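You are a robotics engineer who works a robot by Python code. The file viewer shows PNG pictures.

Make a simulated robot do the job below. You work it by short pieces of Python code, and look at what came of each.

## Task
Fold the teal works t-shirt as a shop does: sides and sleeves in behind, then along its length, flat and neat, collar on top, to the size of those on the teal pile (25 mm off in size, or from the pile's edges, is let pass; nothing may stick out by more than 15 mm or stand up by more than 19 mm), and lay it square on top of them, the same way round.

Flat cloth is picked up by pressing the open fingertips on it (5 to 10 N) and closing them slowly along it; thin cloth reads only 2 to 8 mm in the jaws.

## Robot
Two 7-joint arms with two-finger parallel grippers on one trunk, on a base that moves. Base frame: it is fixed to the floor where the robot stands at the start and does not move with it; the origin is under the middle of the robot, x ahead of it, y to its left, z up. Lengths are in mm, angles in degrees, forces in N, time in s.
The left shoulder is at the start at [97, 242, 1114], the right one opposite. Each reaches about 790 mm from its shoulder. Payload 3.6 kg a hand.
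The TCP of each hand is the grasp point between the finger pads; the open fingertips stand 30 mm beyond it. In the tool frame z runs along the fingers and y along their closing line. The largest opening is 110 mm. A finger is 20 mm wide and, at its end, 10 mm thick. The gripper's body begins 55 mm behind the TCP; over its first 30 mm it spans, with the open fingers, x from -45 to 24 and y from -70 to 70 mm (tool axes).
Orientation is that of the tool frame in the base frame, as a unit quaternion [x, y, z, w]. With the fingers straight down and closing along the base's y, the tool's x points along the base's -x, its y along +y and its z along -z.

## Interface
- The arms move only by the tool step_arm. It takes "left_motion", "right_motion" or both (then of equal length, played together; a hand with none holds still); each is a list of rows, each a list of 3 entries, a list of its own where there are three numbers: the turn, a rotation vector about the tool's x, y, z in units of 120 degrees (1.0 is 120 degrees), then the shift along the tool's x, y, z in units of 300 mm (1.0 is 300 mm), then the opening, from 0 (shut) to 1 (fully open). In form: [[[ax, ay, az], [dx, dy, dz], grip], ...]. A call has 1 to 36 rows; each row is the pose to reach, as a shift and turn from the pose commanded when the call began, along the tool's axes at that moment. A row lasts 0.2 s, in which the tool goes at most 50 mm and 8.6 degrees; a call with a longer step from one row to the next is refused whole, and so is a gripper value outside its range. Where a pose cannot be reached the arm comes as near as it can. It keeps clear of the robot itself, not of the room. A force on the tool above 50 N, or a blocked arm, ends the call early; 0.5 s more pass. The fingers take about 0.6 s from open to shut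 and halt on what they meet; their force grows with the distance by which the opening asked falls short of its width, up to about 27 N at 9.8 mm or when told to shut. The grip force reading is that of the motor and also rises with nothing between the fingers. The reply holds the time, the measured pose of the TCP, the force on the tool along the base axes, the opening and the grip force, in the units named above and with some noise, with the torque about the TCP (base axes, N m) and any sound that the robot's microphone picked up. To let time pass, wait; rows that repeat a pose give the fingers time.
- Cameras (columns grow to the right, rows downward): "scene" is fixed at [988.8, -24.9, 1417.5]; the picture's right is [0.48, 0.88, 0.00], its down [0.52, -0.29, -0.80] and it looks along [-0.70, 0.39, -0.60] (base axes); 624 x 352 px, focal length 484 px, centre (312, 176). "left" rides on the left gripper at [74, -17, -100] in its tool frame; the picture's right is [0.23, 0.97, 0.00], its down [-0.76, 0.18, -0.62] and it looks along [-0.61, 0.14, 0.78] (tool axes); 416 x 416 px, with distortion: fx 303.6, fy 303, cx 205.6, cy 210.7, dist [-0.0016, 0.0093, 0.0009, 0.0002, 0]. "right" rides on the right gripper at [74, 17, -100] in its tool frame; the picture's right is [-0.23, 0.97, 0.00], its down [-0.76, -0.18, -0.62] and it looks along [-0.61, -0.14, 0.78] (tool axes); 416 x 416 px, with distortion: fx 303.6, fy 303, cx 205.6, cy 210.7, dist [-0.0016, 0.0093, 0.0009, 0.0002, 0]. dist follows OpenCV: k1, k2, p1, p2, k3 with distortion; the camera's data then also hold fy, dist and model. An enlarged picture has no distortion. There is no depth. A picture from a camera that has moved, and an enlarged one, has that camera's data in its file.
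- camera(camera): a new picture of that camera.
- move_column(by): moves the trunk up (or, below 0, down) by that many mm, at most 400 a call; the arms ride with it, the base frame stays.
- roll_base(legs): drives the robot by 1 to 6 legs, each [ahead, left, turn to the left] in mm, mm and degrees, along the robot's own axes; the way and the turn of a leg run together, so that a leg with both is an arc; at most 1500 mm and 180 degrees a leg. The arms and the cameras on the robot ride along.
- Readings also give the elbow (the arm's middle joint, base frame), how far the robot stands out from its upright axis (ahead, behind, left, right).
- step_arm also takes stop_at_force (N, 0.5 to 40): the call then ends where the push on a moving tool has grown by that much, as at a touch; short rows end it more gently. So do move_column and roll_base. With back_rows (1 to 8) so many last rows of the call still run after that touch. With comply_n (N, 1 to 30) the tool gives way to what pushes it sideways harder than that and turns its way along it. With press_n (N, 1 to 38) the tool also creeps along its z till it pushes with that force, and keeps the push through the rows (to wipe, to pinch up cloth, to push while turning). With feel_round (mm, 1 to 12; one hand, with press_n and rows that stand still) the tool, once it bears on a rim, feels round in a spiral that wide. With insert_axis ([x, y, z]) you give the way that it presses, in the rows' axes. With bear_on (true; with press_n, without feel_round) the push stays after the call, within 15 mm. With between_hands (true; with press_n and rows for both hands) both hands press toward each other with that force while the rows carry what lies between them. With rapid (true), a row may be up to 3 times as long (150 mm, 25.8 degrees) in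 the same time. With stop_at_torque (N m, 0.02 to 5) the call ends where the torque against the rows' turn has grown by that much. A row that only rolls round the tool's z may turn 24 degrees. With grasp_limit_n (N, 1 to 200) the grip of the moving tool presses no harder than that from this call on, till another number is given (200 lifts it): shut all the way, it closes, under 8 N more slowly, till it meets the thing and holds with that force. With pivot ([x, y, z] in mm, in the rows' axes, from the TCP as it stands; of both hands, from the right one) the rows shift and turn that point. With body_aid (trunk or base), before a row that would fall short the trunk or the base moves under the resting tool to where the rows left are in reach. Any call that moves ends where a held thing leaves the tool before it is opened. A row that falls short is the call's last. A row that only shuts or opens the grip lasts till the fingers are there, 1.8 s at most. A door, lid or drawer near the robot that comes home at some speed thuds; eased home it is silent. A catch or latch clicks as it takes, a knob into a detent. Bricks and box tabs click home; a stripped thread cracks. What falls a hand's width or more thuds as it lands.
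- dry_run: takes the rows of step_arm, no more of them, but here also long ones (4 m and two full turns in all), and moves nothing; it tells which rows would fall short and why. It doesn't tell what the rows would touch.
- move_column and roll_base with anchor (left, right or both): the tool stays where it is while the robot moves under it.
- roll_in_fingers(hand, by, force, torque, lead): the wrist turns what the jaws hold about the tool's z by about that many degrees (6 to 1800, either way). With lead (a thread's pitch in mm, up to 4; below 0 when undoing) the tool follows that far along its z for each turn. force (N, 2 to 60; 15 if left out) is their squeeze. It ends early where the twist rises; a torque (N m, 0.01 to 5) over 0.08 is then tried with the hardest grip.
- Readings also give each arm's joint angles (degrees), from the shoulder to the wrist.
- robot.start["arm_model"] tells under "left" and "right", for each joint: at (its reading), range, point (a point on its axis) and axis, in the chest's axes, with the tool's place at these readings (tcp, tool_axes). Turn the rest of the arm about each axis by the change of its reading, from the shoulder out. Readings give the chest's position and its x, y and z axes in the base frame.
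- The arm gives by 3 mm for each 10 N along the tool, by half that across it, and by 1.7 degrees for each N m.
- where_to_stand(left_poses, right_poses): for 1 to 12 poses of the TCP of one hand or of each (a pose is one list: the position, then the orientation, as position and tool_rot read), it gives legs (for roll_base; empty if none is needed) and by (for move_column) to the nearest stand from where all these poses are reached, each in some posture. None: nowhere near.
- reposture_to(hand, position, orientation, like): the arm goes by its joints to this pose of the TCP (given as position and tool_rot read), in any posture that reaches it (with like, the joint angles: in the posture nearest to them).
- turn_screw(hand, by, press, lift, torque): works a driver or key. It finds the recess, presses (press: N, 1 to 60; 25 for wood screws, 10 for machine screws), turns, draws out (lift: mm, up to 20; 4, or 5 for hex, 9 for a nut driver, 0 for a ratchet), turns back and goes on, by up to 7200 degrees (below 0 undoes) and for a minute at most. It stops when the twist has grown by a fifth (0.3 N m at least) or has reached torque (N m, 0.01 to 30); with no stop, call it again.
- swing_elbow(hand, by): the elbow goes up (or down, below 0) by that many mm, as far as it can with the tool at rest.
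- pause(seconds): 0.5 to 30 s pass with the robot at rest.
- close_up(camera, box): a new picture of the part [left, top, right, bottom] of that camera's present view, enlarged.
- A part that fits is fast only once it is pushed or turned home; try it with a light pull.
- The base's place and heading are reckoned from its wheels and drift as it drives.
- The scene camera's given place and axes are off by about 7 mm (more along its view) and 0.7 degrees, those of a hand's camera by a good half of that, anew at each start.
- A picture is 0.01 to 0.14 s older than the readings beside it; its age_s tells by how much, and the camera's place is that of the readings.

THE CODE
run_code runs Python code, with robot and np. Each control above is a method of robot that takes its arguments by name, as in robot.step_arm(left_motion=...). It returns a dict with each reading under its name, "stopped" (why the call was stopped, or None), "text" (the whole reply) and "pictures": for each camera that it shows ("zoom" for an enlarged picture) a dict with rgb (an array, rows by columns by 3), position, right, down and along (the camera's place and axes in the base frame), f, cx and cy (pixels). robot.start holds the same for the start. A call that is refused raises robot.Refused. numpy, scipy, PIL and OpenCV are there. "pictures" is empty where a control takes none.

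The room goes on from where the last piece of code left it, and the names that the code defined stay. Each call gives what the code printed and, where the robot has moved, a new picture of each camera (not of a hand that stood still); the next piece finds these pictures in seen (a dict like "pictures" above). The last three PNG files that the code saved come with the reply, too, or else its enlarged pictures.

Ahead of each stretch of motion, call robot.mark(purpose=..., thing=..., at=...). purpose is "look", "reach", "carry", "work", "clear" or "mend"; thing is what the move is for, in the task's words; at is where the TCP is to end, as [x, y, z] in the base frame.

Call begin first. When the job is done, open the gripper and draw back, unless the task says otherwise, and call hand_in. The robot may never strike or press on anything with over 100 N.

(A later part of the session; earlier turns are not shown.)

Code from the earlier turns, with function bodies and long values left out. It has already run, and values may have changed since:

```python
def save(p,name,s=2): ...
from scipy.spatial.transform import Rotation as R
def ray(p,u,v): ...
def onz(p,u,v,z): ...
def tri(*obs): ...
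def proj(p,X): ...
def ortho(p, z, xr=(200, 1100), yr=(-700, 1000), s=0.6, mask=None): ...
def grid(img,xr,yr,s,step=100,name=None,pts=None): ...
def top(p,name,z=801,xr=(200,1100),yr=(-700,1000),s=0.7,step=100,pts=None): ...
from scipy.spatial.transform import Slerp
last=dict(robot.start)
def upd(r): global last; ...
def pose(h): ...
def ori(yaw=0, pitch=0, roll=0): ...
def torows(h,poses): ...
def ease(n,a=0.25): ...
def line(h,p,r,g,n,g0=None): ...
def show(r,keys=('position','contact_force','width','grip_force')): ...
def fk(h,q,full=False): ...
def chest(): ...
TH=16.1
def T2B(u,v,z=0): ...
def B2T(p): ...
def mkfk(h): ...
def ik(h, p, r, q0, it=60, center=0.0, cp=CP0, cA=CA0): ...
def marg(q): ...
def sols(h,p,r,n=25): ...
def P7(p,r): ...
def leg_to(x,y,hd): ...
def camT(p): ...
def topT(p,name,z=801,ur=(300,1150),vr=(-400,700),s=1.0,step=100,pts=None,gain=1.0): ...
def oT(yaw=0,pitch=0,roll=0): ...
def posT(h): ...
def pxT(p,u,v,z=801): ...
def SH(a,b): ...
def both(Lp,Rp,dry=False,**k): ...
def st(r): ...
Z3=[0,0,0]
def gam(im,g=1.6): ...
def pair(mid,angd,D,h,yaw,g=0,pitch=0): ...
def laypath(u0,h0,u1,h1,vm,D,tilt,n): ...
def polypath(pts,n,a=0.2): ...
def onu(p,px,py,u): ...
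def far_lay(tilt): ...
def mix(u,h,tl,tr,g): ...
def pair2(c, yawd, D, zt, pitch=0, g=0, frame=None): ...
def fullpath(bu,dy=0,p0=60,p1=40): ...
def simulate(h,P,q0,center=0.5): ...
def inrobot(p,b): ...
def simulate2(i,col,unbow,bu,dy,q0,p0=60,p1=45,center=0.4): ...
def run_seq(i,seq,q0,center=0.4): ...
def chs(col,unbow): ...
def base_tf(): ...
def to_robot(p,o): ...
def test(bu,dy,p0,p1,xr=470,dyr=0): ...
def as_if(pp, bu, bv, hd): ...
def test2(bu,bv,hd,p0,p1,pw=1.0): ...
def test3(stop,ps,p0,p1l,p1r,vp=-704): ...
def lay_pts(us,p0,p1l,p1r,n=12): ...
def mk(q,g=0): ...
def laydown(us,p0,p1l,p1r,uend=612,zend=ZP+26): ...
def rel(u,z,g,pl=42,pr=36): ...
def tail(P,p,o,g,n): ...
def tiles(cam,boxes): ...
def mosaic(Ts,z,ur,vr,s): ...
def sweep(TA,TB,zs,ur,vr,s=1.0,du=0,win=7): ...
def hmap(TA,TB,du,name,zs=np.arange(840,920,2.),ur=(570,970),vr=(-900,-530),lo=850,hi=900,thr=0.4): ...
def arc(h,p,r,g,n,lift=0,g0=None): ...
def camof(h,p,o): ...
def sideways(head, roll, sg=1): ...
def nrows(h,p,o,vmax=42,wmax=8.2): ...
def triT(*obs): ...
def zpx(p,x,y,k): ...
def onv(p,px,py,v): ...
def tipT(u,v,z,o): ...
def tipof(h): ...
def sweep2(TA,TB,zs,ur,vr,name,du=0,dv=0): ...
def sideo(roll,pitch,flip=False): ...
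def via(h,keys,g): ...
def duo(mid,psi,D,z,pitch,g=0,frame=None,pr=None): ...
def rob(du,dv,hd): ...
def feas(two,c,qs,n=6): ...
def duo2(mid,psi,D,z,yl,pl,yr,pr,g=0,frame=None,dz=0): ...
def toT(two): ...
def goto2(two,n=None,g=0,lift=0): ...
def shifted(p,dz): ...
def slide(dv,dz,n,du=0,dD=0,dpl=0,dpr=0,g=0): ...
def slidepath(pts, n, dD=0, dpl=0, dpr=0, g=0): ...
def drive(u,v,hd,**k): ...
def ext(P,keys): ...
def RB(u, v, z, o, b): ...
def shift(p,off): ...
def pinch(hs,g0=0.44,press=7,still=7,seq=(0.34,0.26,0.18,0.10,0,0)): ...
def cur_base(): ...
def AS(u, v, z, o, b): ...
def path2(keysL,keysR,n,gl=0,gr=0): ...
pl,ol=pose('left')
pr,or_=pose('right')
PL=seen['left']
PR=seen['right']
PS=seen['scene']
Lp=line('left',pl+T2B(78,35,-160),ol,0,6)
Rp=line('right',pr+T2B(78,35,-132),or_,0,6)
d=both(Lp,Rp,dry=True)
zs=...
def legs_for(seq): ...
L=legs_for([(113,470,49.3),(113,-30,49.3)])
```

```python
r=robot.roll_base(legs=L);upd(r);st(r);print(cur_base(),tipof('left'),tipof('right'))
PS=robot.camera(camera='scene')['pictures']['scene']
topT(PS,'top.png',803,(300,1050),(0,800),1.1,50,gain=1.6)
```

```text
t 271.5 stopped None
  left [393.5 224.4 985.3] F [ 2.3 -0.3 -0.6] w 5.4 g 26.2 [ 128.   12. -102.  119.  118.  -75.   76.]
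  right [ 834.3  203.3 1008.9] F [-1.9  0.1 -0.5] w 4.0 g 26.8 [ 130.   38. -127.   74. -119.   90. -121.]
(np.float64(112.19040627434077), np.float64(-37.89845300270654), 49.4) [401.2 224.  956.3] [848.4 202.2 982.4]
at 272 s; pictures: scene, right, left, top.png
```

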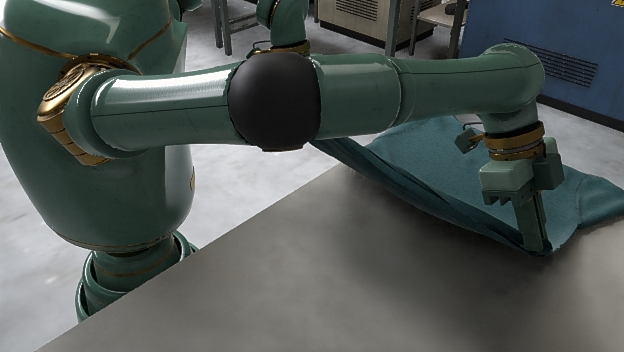

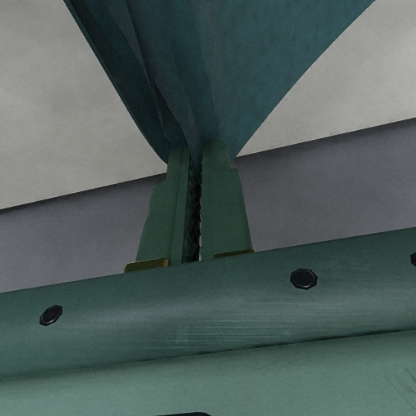

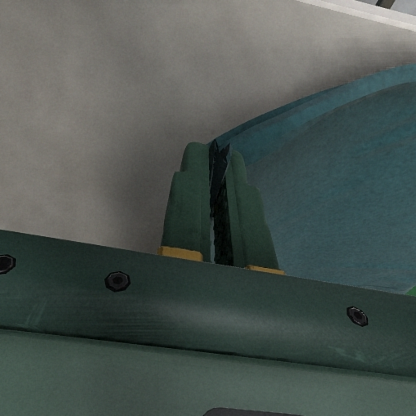

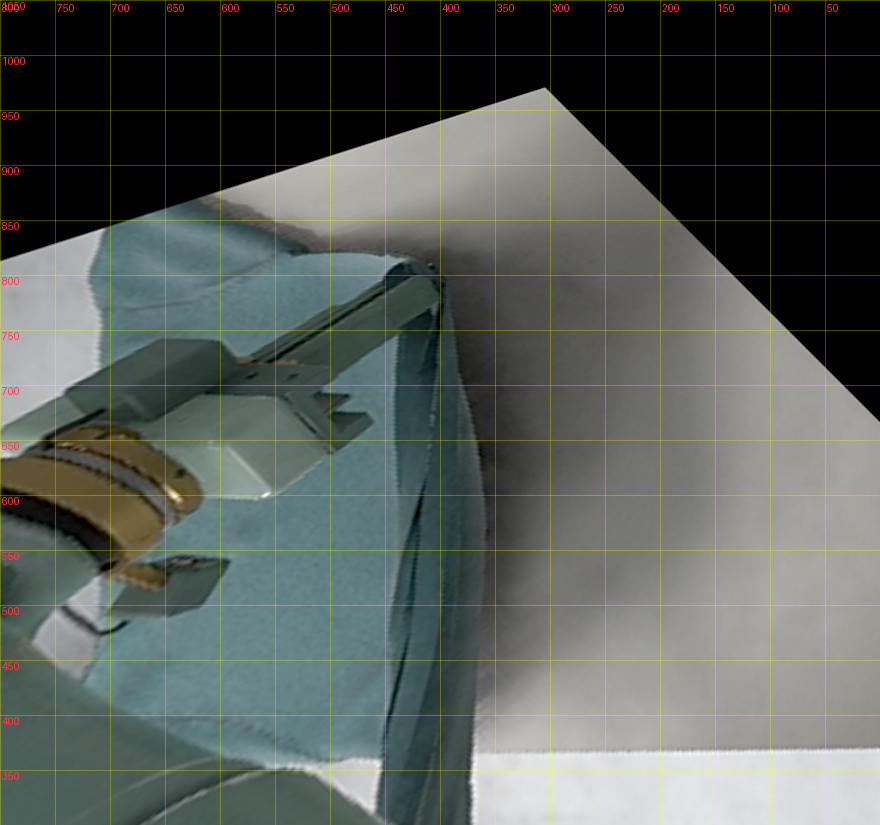

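```python
oL=oT(0,8);oR=oT(0,26)
tl=(tipT(385,152,835,oL),oL);tr=(tipT(835,130,835,oR),oR)
Lp,Rp=path2([tl],[tr],7)
d=both(Lp,Rp,dry=True);print(d)
if d.startswith('every'):
    r=both(Lp,Rp);st(r)
    PS=robot.camera(camera='scene')['pictures']['scene']
    topT(PS,'top.png',803,(300,1050),(0,800),1.1,50,gain=1.6)
```

```text
every row is in reach
t 274.6 stopped None
  left [381.4 152.3 864.7] F [ 2.3  0.1 -0.2] w 5.4 g 25.8 [ 118.   -6. -113.  116.  105.  -70.   92.]
  right [821.8 130.2 860.9] F [-1.8  0.1  0.2] w 4.0 g 26.8 [ 116.   53. -126.   91. -132.   76. -107.]
at 275 s; pictures: scene, right, left, top.png
```

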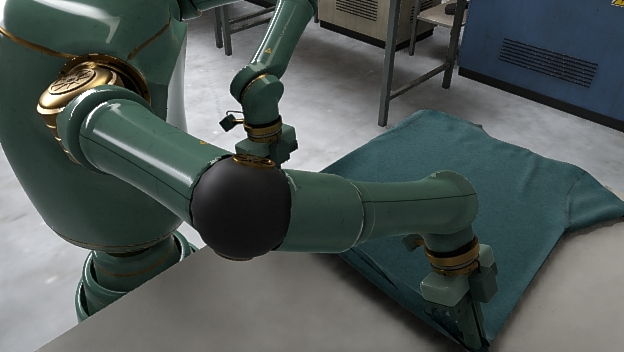

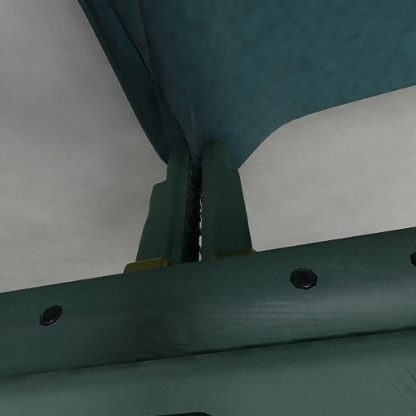

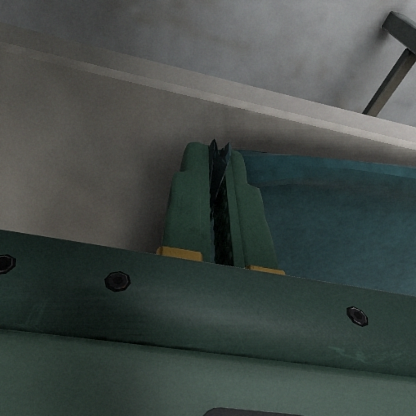

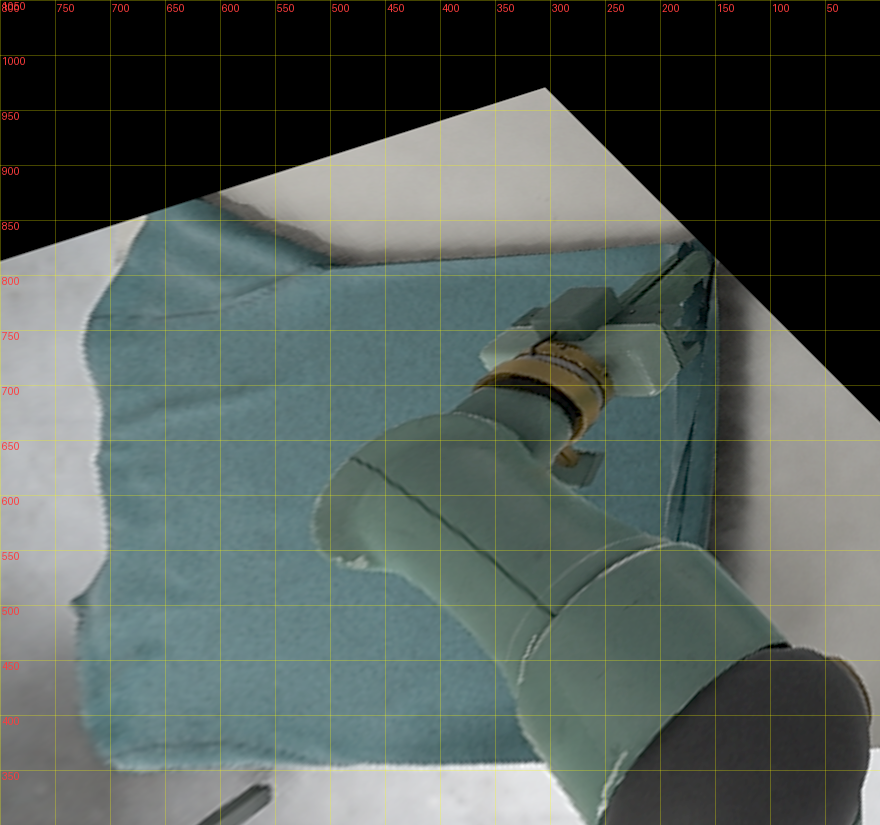

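```python
zs=robot.close_up(camera='scene',box=[380,80,624,250])['pictures']['zoom'];save(gam(zs['rgb']),'zs.png',2)
topT(zs,'top.png',804,(320,900),(400,800),2,50,gain=1.6)
```

```text
at 275 s; pictures: zs.png, top.png
```

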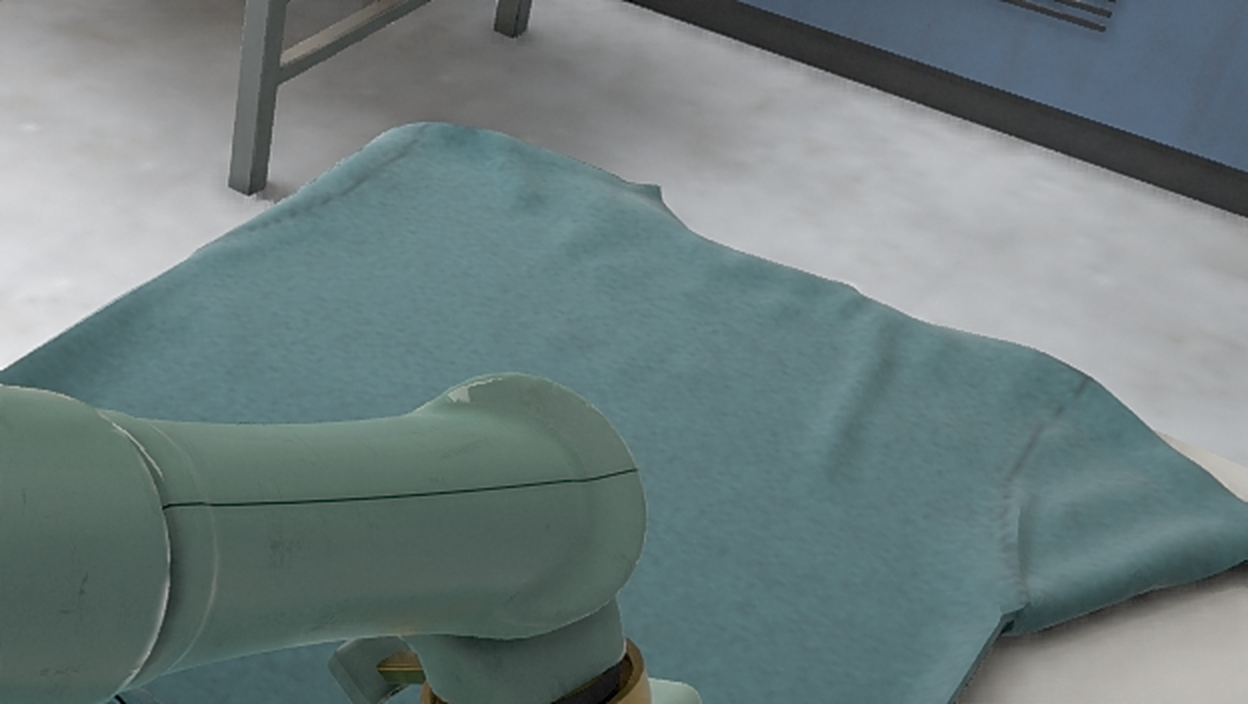

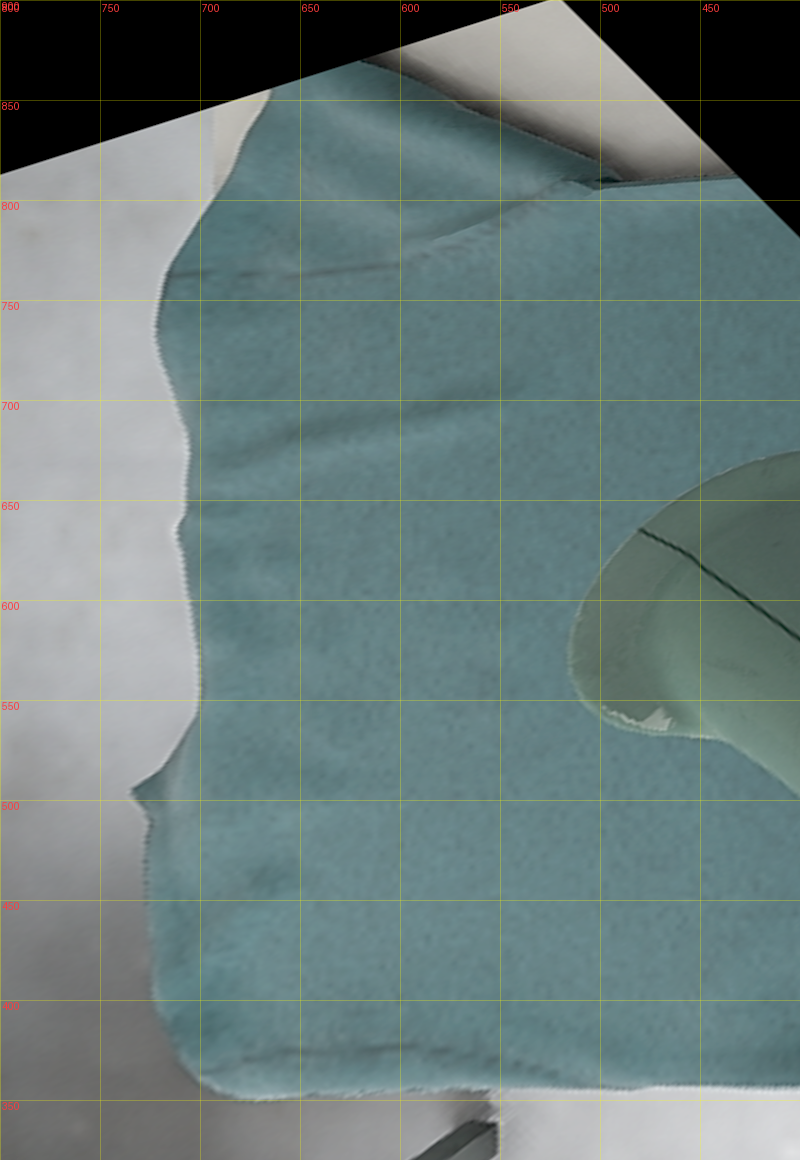

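```python
oL=oT(0,8);oR=oT(0,26)
pL1=tipT(384,122,811,oL);pR1=tipT(835,102,812,oR)
Lp,Rp=path2([(pL1,oL)],[(pR1,oR)],3)
Lp+=[(pL1,oL,0.25),(pL1,oL,0.45),(pL1+np.array([0,0,25]),oL,0.45),(pL1+np.array([0,0,60]),oL,0.45)]
bF=(150,310,-4)
tl=AS(800,600,1010,oT(0,25),bF);print(B2T(tl[0]))
p0=Lp[-1][0];n=13;s=ease(n);sl=Slerp([0,1],R.concatenate([oL,tl[1]]))
for x in s:
    x=min(x,1);p_=p0+(tl[0]-p0)*x;p_[2]=p0[2]+(tl[0][2]-p0[2])*min(1,1-(1-x)**2);Lp.append((p_,sl(x),0.45))
Rp+=[Rp[-1]]*(len(Lp)-len(Rp))
d=both(Lp,Rp,dry=True);print(d,[round(np.linalg.norm(Lp[i+1][0]-Lp[i][0])) for i in range(len(Lp)-1)])
```

```text
[ 266.89177573  656.7420417  1010.        ]
left hand would fall short: row 2, 3, 4, 5, 6, 7, 8, 9 (row 2: the arm would meet the robot's body; short by 4.0 mm and 0.0 degrees; another posture of the arm reaches the last pose; with body_aid the robot looks for a place from which the rows are in reach) [16, 11, 0, 0, 25, 35, 15, 32, 49, 55, 54, 54, 53, 53, 53, 52, 46, 30, 14]
at 275 s; pictures: scene
```

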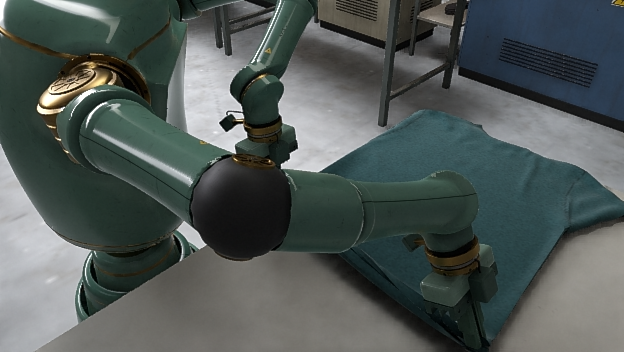

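```python
oL=oT(0,-5)
pL1=tipT(385,123,812,oL)
Lp,Rp=path2([(pL1,oL)],[(pR1,oR)],3)
Lp+=[(pL1,oL,0.25),(pL1,oL,0.45),(pL1+np.array([0,0,25]),oL,0.45),(pL1+np.array([0,0,60]),oL,0.45)]
tl=AS(790,570,1010,oT(0,20),bF);print(B2T(tl[0]))
p0=Lp[-1][0];n=14;s=ease(n);sl=Slerp([0,1],R.concatenate([oL,tl[1]]))
for x in s:
    x=min(x,1);p_=p0+(tl[0]-p0)*x;p_[2]=p0[2]+(tl[0][2]-p0[2])*min(1,1-(1-x)**2);Lp.append((p_,sl(x),0.45))
Rp+=[Rp[-1]]*(len(Lp)-len(Rp))
d=both(Lp,Rp,dry=True);print(d,[round(np.linalg.norm(Lp[i+1][0]-Lp[i][0])) for i in range(len(Lp)-1)])
if d.startswith('every'):
    robot.mark(purpose='mend',thing='teal works t-shirt',at=[float(x) for x in pL1])
    r=both(Lp,Rp);st(r)
    PS=robot.camera(camera='scene')['pictures']['scene'];PL=robot.camera(camera='left')['pictures']['left']
    topT(PS,'top.png',804,(300,1000),(0,800),1.1,50,gain=1.6);save(gam(PL['rgb']),'pl.png',2)
```

```text
[ 285.01405124  630.8271207  1010.        ]
every row is in reach [16, 11, 0, 0, 25, 35, 13, 27, 41, 48, 48, 47, 47, 47, 46, 46, 46, 38, 25, 12]
t 280.4 stopped None
  left [ 281.3  631.2 1008.4] F [ 0.2 -0.5  0. ] w 49.3 g 0.0 [ 129.   48. -117.   90.  118.  -82.   68.]
  right [821.7 101.9 839.6] F [-0.1  0.5  0.1] w 4.0 g 27.5 [ 115.   58. -127.   94. -134.   73. -105.]
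at 280 s; pictures: scene, right, left, top.png, pl.png
```

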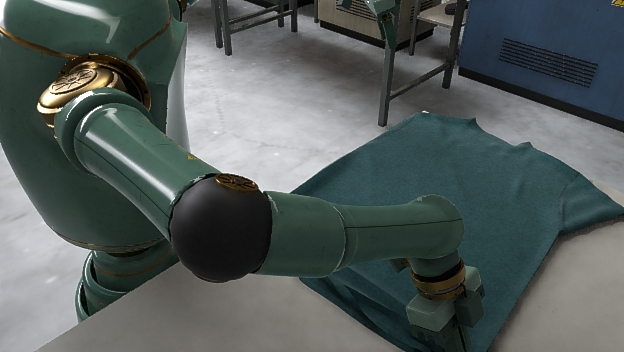

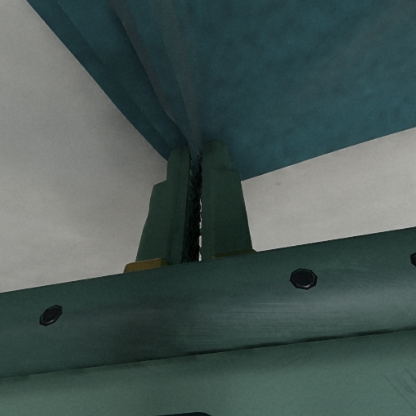

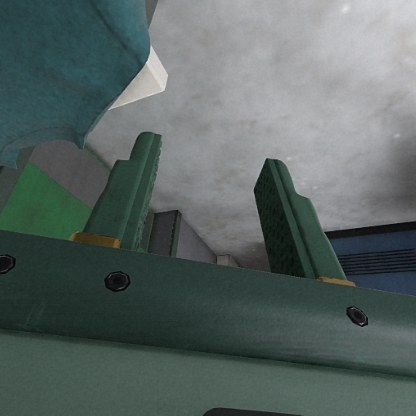

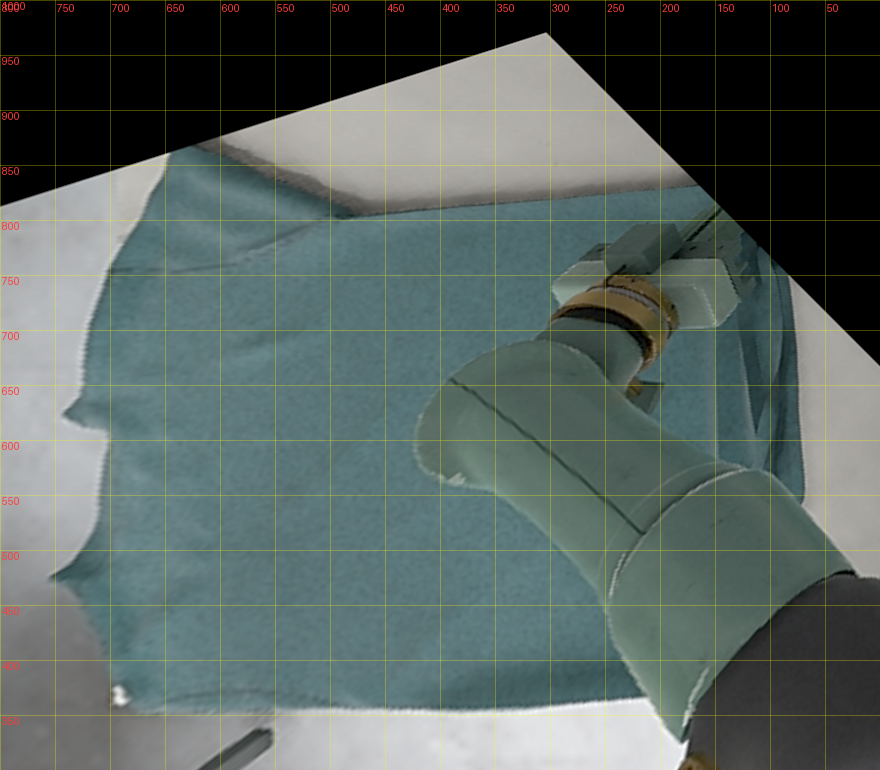

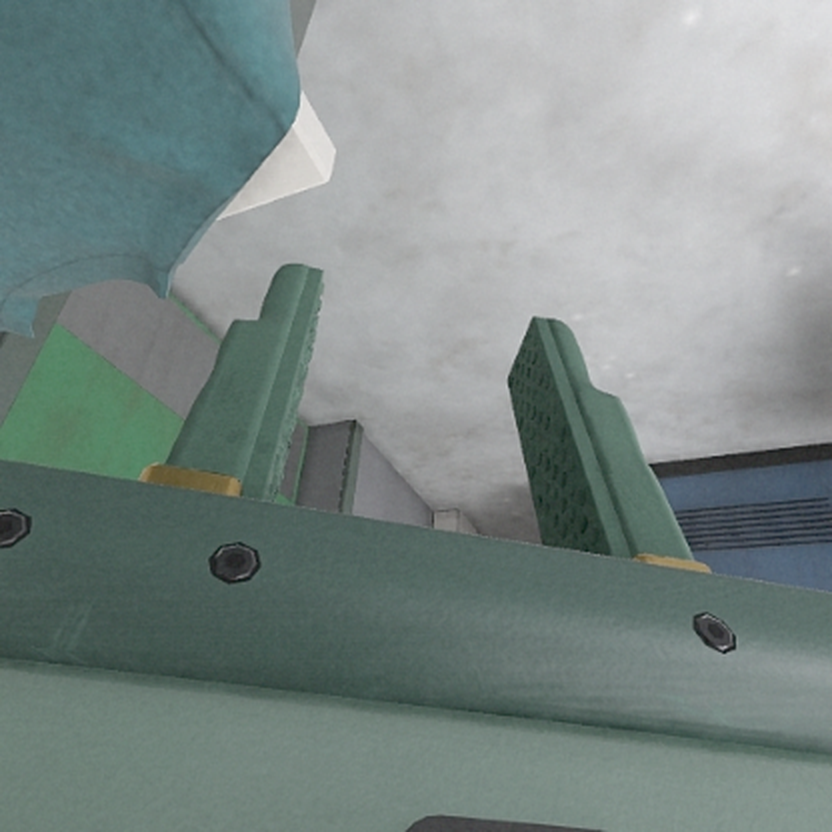

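```python
robot.mark(purpose='reach',thing='far sleeve of the teal works t-shirt',at=[float(x) for x in T2B(850,590,835)])
drive(150,310,-2,anchor='right')
print([l for l in last['text'].split('\n') if 'reach' in l or 'anchor' in l or 'short' in l])
PS=robot.camera(camera='scene')['pictures']['scene'];PL=robot.camera(camera='left')['pictures']['left']
topT(PS,'top.png',804,(300,1000),(0,800),1.1,50,gain=1.6);save(gam(PL['rgb']),'pl.png',2)
```

```text
t 288.5 stopped None
  left [ 787.2  598.  1008.8] F [-0.1 -0.2 -0.5] w 49.3 g 0.1 [ 129.   48. -117.   90.  118.  -82.   68.]
  right [820.4 103.6 839.6] F [ 0.1 -0.1  0.1] w 4.0 g 26.5 [ 106.   26. -117.   75. -118.   58. -139.]
 base [154. 322.   0.] -3.2 [797.3 598.1 980.5] [833.4 103.4 812.6]
[]
at 289 s; pictures: scene, left, top.png, pl.png
```

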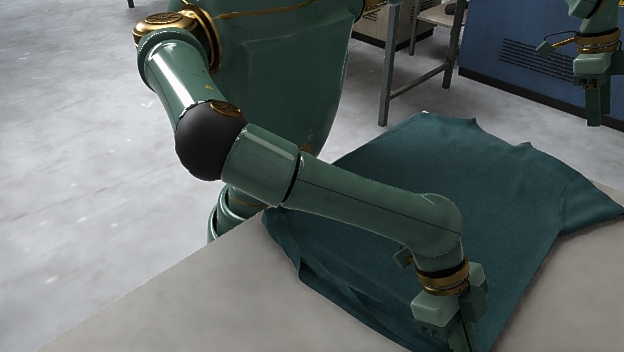

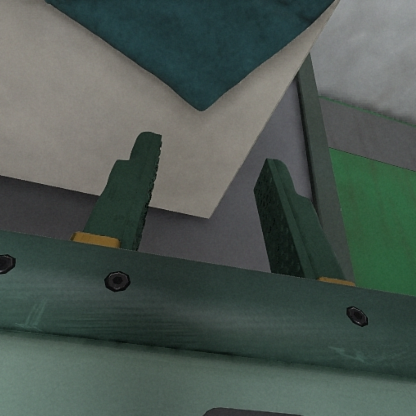

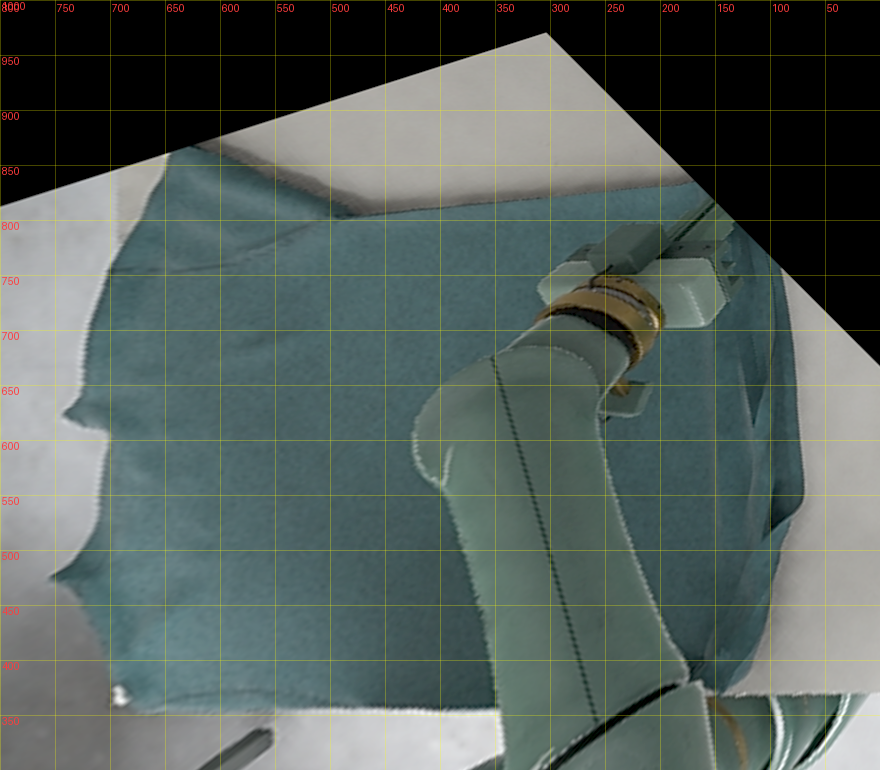

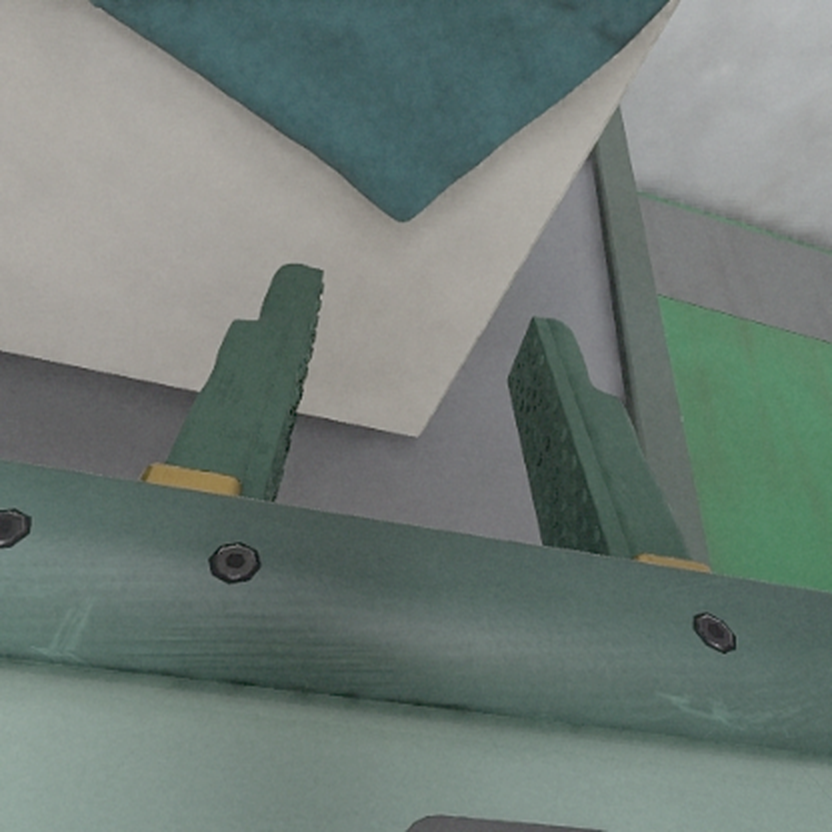

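```python
print('corner',pxT(PL,417/2,437/2,801),'end edge',pxT(PL,675/2,2,801),'far edge',pxT(PL,0,351/2,801))
for nm,p_ in [('apex',(403,221)),('low',(92,3)),('mid',(310,150)),('top',(668,0)),('topmid',(520,130))]:
    print(nm,pxT(PL,p_[0]/2,p_[1]/2,810))
zs=robot.close_up(camera='scene',box=[240,180,460,352])['pictures']['zoom'];save(gam(zs['rgb']),'zs.png',2)
zt=robot.close_up(camera='scene',box=[504,160,624,260])['pictures']['zoom'];save(gam(zt['rgb']),'zt.png',2)
PR=robot.camera(camera='right')['pictures']['right'];save(gam(PR['rgb']),'pr.png',2)
```

```text
corner [1140.3  670.7  801. ] end edge [776.2 685.5 801. ] far edge [1132.3  326.9  801. ]
apex [904.7 604.5 810. ]
low [835.7 456.9 810. ]
mid [876.4 550.8 810. ]
top [772.7 678.7 810. ]
topmid [837.6 645.  810. ]
at 289 s; pictures: zs.png, zt.png, pr.png
```

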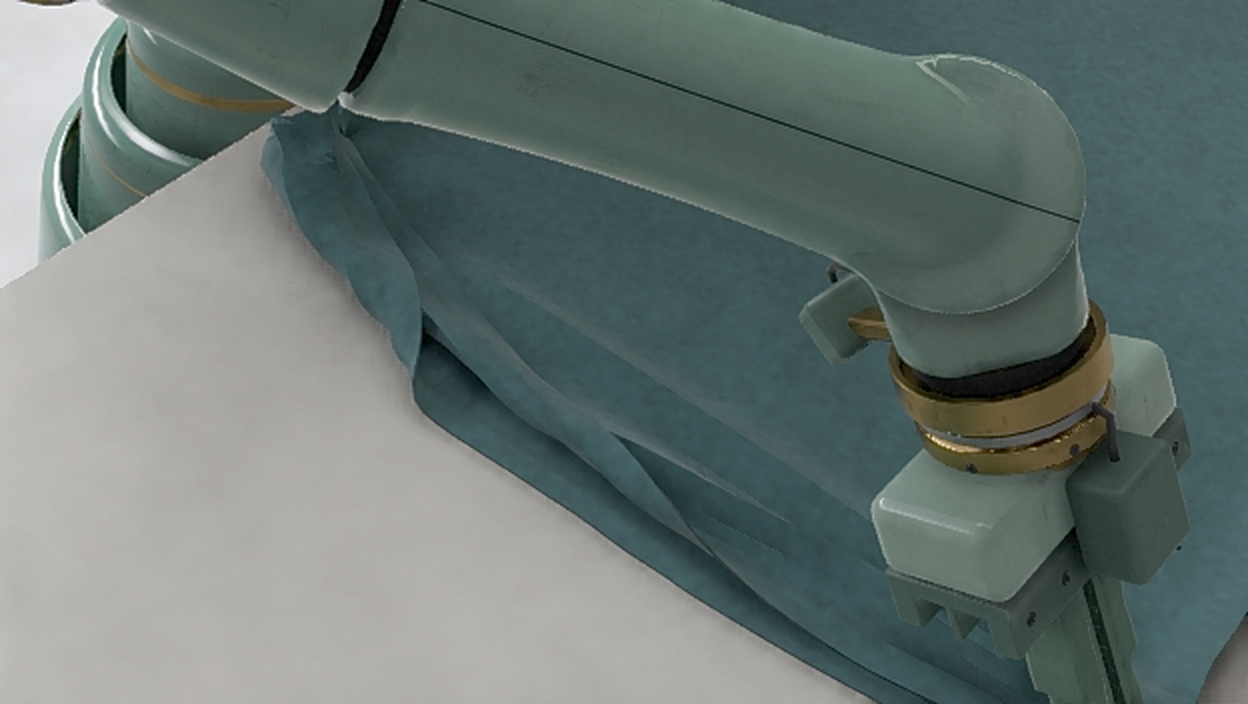

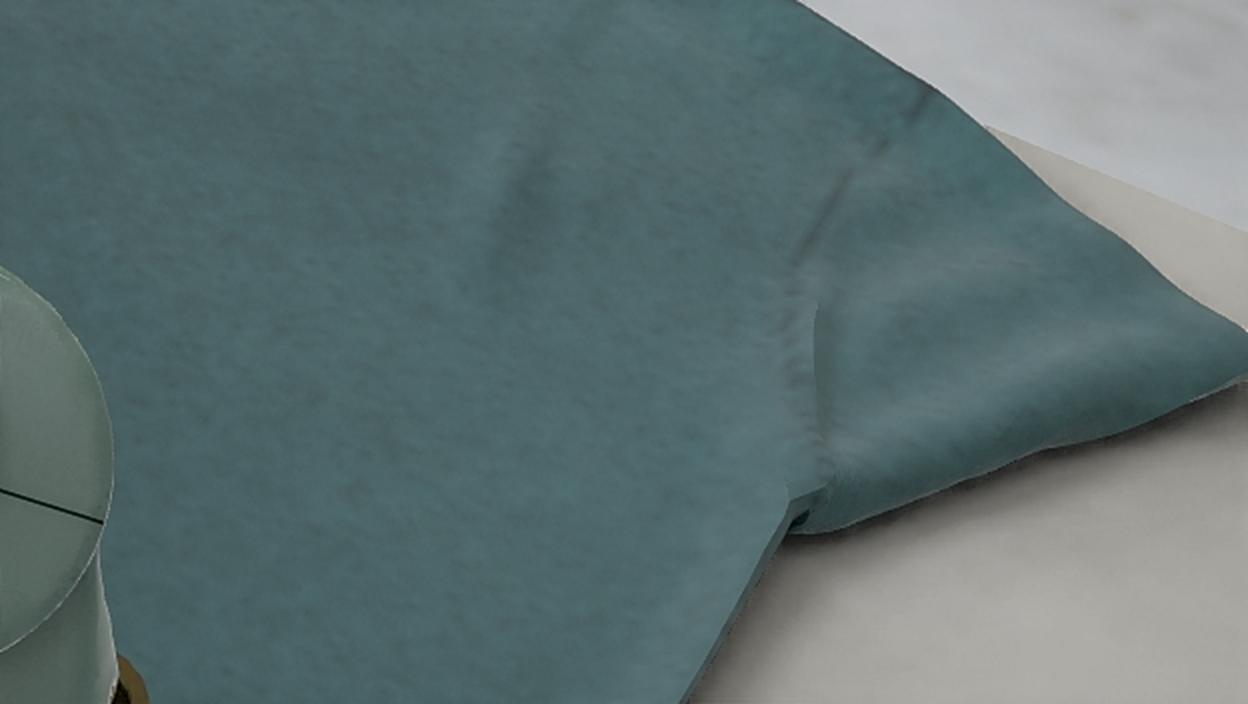

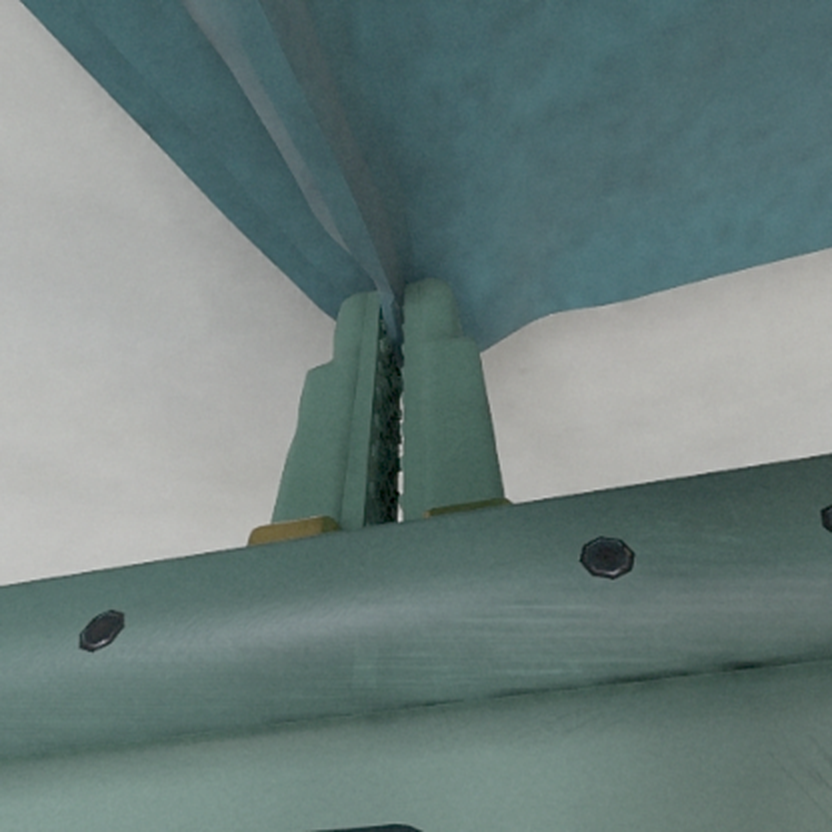

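```python
SK=3.3   # shirt's across axis, degrees from +u in the told frame
ea=np.array([np.cos(np.radians(SK)),np.sin(np.radians(SK))]);eb=np.array([-ea[1],ea[0]])
S0=np.array([902,604])-28*ea-15*eb;print(S0)
oS=oT(SK,27)
pS=tipT(S0[0]-5,S0[1],821,oS)
Lp=arc('left',pS,oS,0.46,7,lift=15,g0=0.45)
d=both(Lp,None,dry=True);print(d)
if d.startswith('every'):
    r=both(Lp,None);st(r)
    PL2=robot.camera(camera='left')['pictures']['left'];save(gam(PL2['rgb']),'pl.png',2)
```

```text
[874.90988954 587.41308   ]
every row is in reach
t 290.3 stopped None
  left [856.4 586.4 847.6] F [-0.5 -0.3  0. ] w 49.3 g 0.1 [ 107.   38. -118.   74.   94.  -56.   66.]
  right [820.3 103.4 839.9] F [-0.  -0.1  0.1] w 4.0 g 26.1 [ 106.   26. -117.   75. -118.   58. -139.]
at 290 s; pictures: scene, left, pl.png
```

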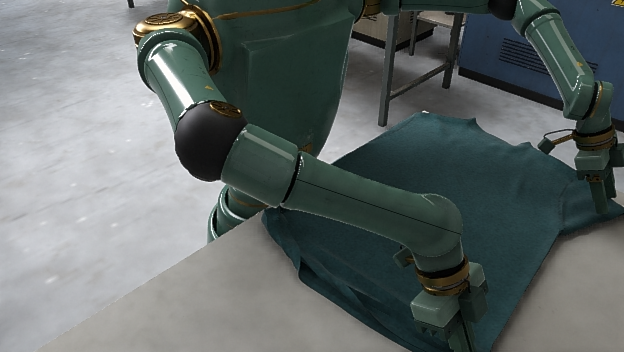

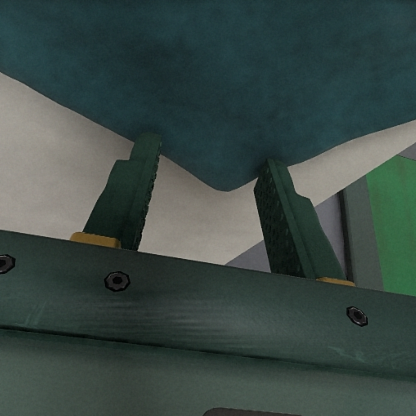

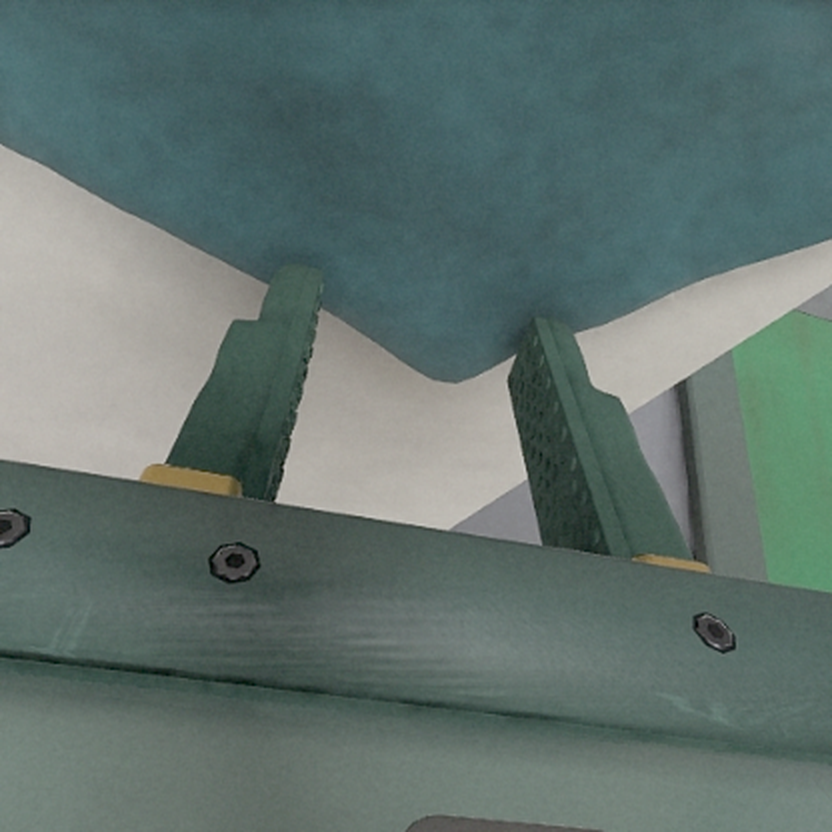

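```python
print(triT((PL,403/2,221/2),(PL2,447/2,382/2)))
sx=[7/300,0,0]
rows=[[Z3,sx,0.44]]*8+[[Z3,sx,g] for g in (0.34,0.26,0.18,0.10,0,0)]
r=robot.step_arm(left_motion=rows,press_n=7);upd(r);st(r);print(tipof('left'),tipof('right'))
zt=robot.close_up(camera='scene',box=[504,160,624,260])['pictures']['zoom'];save(gam(zt['rgb']),'zt.png',2)
```

```text
(array([900.9, 604.8, 814.1]), [0.8, 0.8])
t 298.9 stopped None
  left [855.9 585.9 836.4] F [-0.6 -0.8  7.8] w 6.1 g 10.7 [ 105.   38. -117.   73.   92.  -54.   66.]
  right [819.5 103.4 840.2] F [0.2 0.  0.1] w 4.0 g 26.8 [ 106.   26. -117.   75. -118.   58. -139.]
[869.6 586.5 809.8] [832.6 103.3 813.2]
at 299 s; pictures: scene, left, zt.png
```

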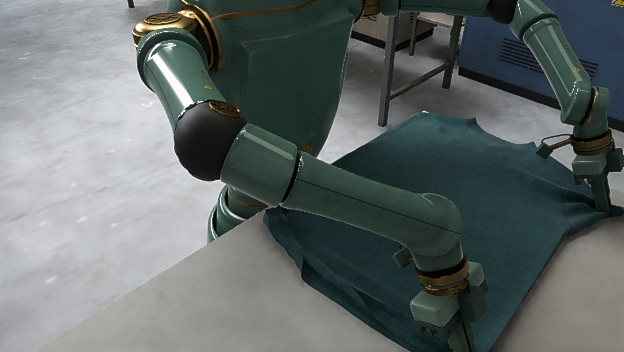

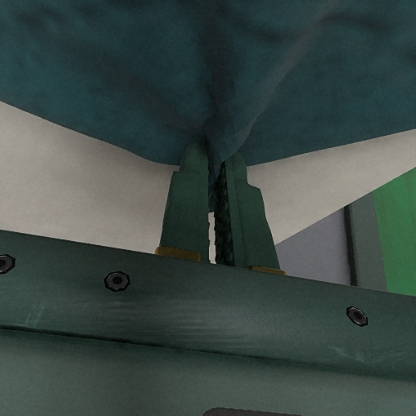

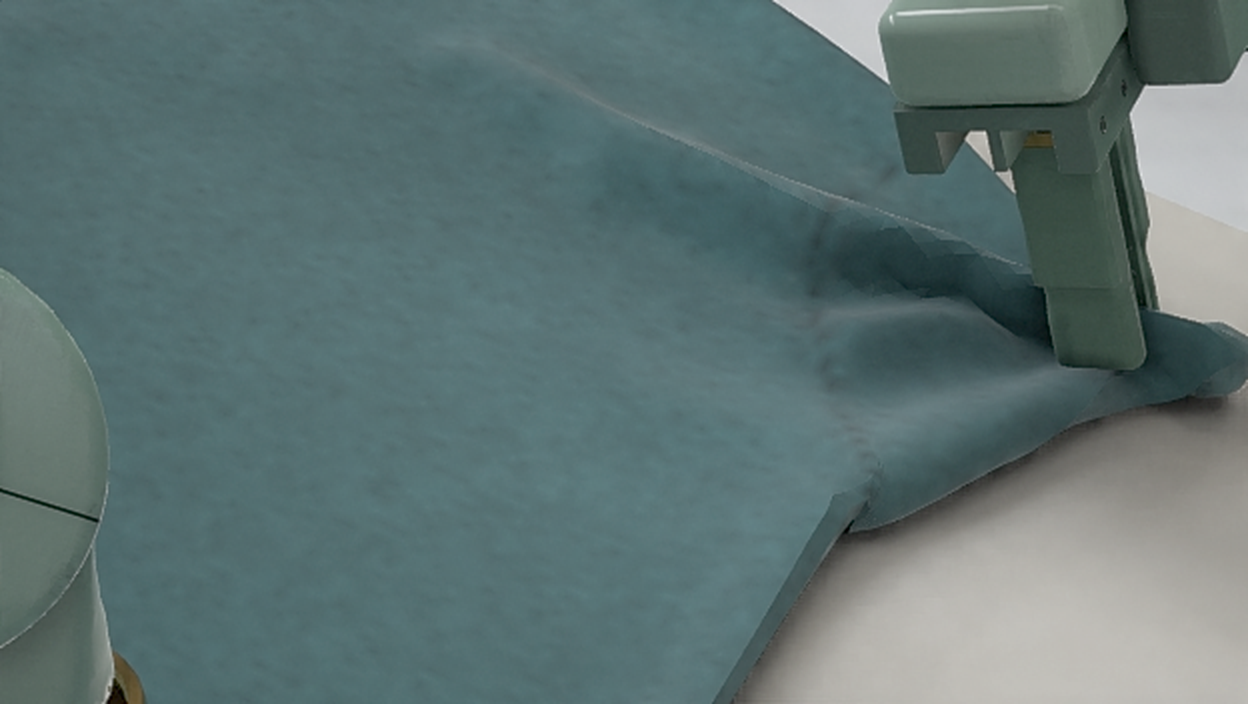

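```python
print('left tip in scene',pxT(zt,1100/2,368/2,805))
def foldpath(h,d,H,zend,o1,n,dirv,db=0,p=0.85):
    p0,o0=pose(h);t0=np.array(B2T(p0+o0.apply([0,0,30])));s=np.clip(ease(n),0,1);sl=Slerp([0,1],R.concatenate([o0,o1]));P=[]
    for x in s:
        f=(1-np.cos(np.pi*x))/2*0.5+0.5*x
        uv=t0[:2]+np.array(dirv)*d*f+eb*db*f;z=t0[2]+(zend-t0[2])*f+H*np.sin(np.pi*x)**p*(1 if x<1 else 0)
        o=sl(x);P.append((tipT(uv[0],uv[1],z,o),o,0))
    return P
Lp=foldpath('left',258,105,848,oT(SK,33),14,-ea,db=4)
Rp=foldpath('right',160,68,838,oT(SK,33),14,-ea)
d=both(Lp,Rp,dry=True);print(d,[round(np.linalg.norm(Lp[i+1][0]-Lp[i][0])) for i in range(len(Lp)-1)])
if d.startswith('every'):
    robot.mark(purpose='work',thing='far side and sleeve of the teal works t-shirt',at=[float(x) for x in Lp[-1][0]])
    r=both(Lp,Rp);st(r)
    PS=robot.camera(camera='scene')['pictures']['scene']
    zs=robot.close_up(camera='scene',box=[260,80,624,352])['pictures']['zoom'];save(gam(zs['rgb']),'zs.png',2)
    topT(zs,'top.png',808,(300,900),(0,800),1.3,50,gain=1.6)
```

```text
left tip in scene [838.8 598.7 805. ]
every row is in reach [21, 29, 33, 32, 31, 30, 29, 29, 28, 29, 26, 19, 11]
t 302.3 stopped None
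  left [595.7 573.3 870.9] F [-0.1 -0.5  0. ] w 5.0 g 27.7 [ 112.   69. -123.  143.   64.  -86.  118.]
  right [657.3  93.5 863.4] F [0.3 0.1 0.4] w 4.0 g 27.0 [ 115.   47. -125.  125. -153.   68. -110.]
at 303 s; pictures: scene, right, left, zs.png, top.png
```

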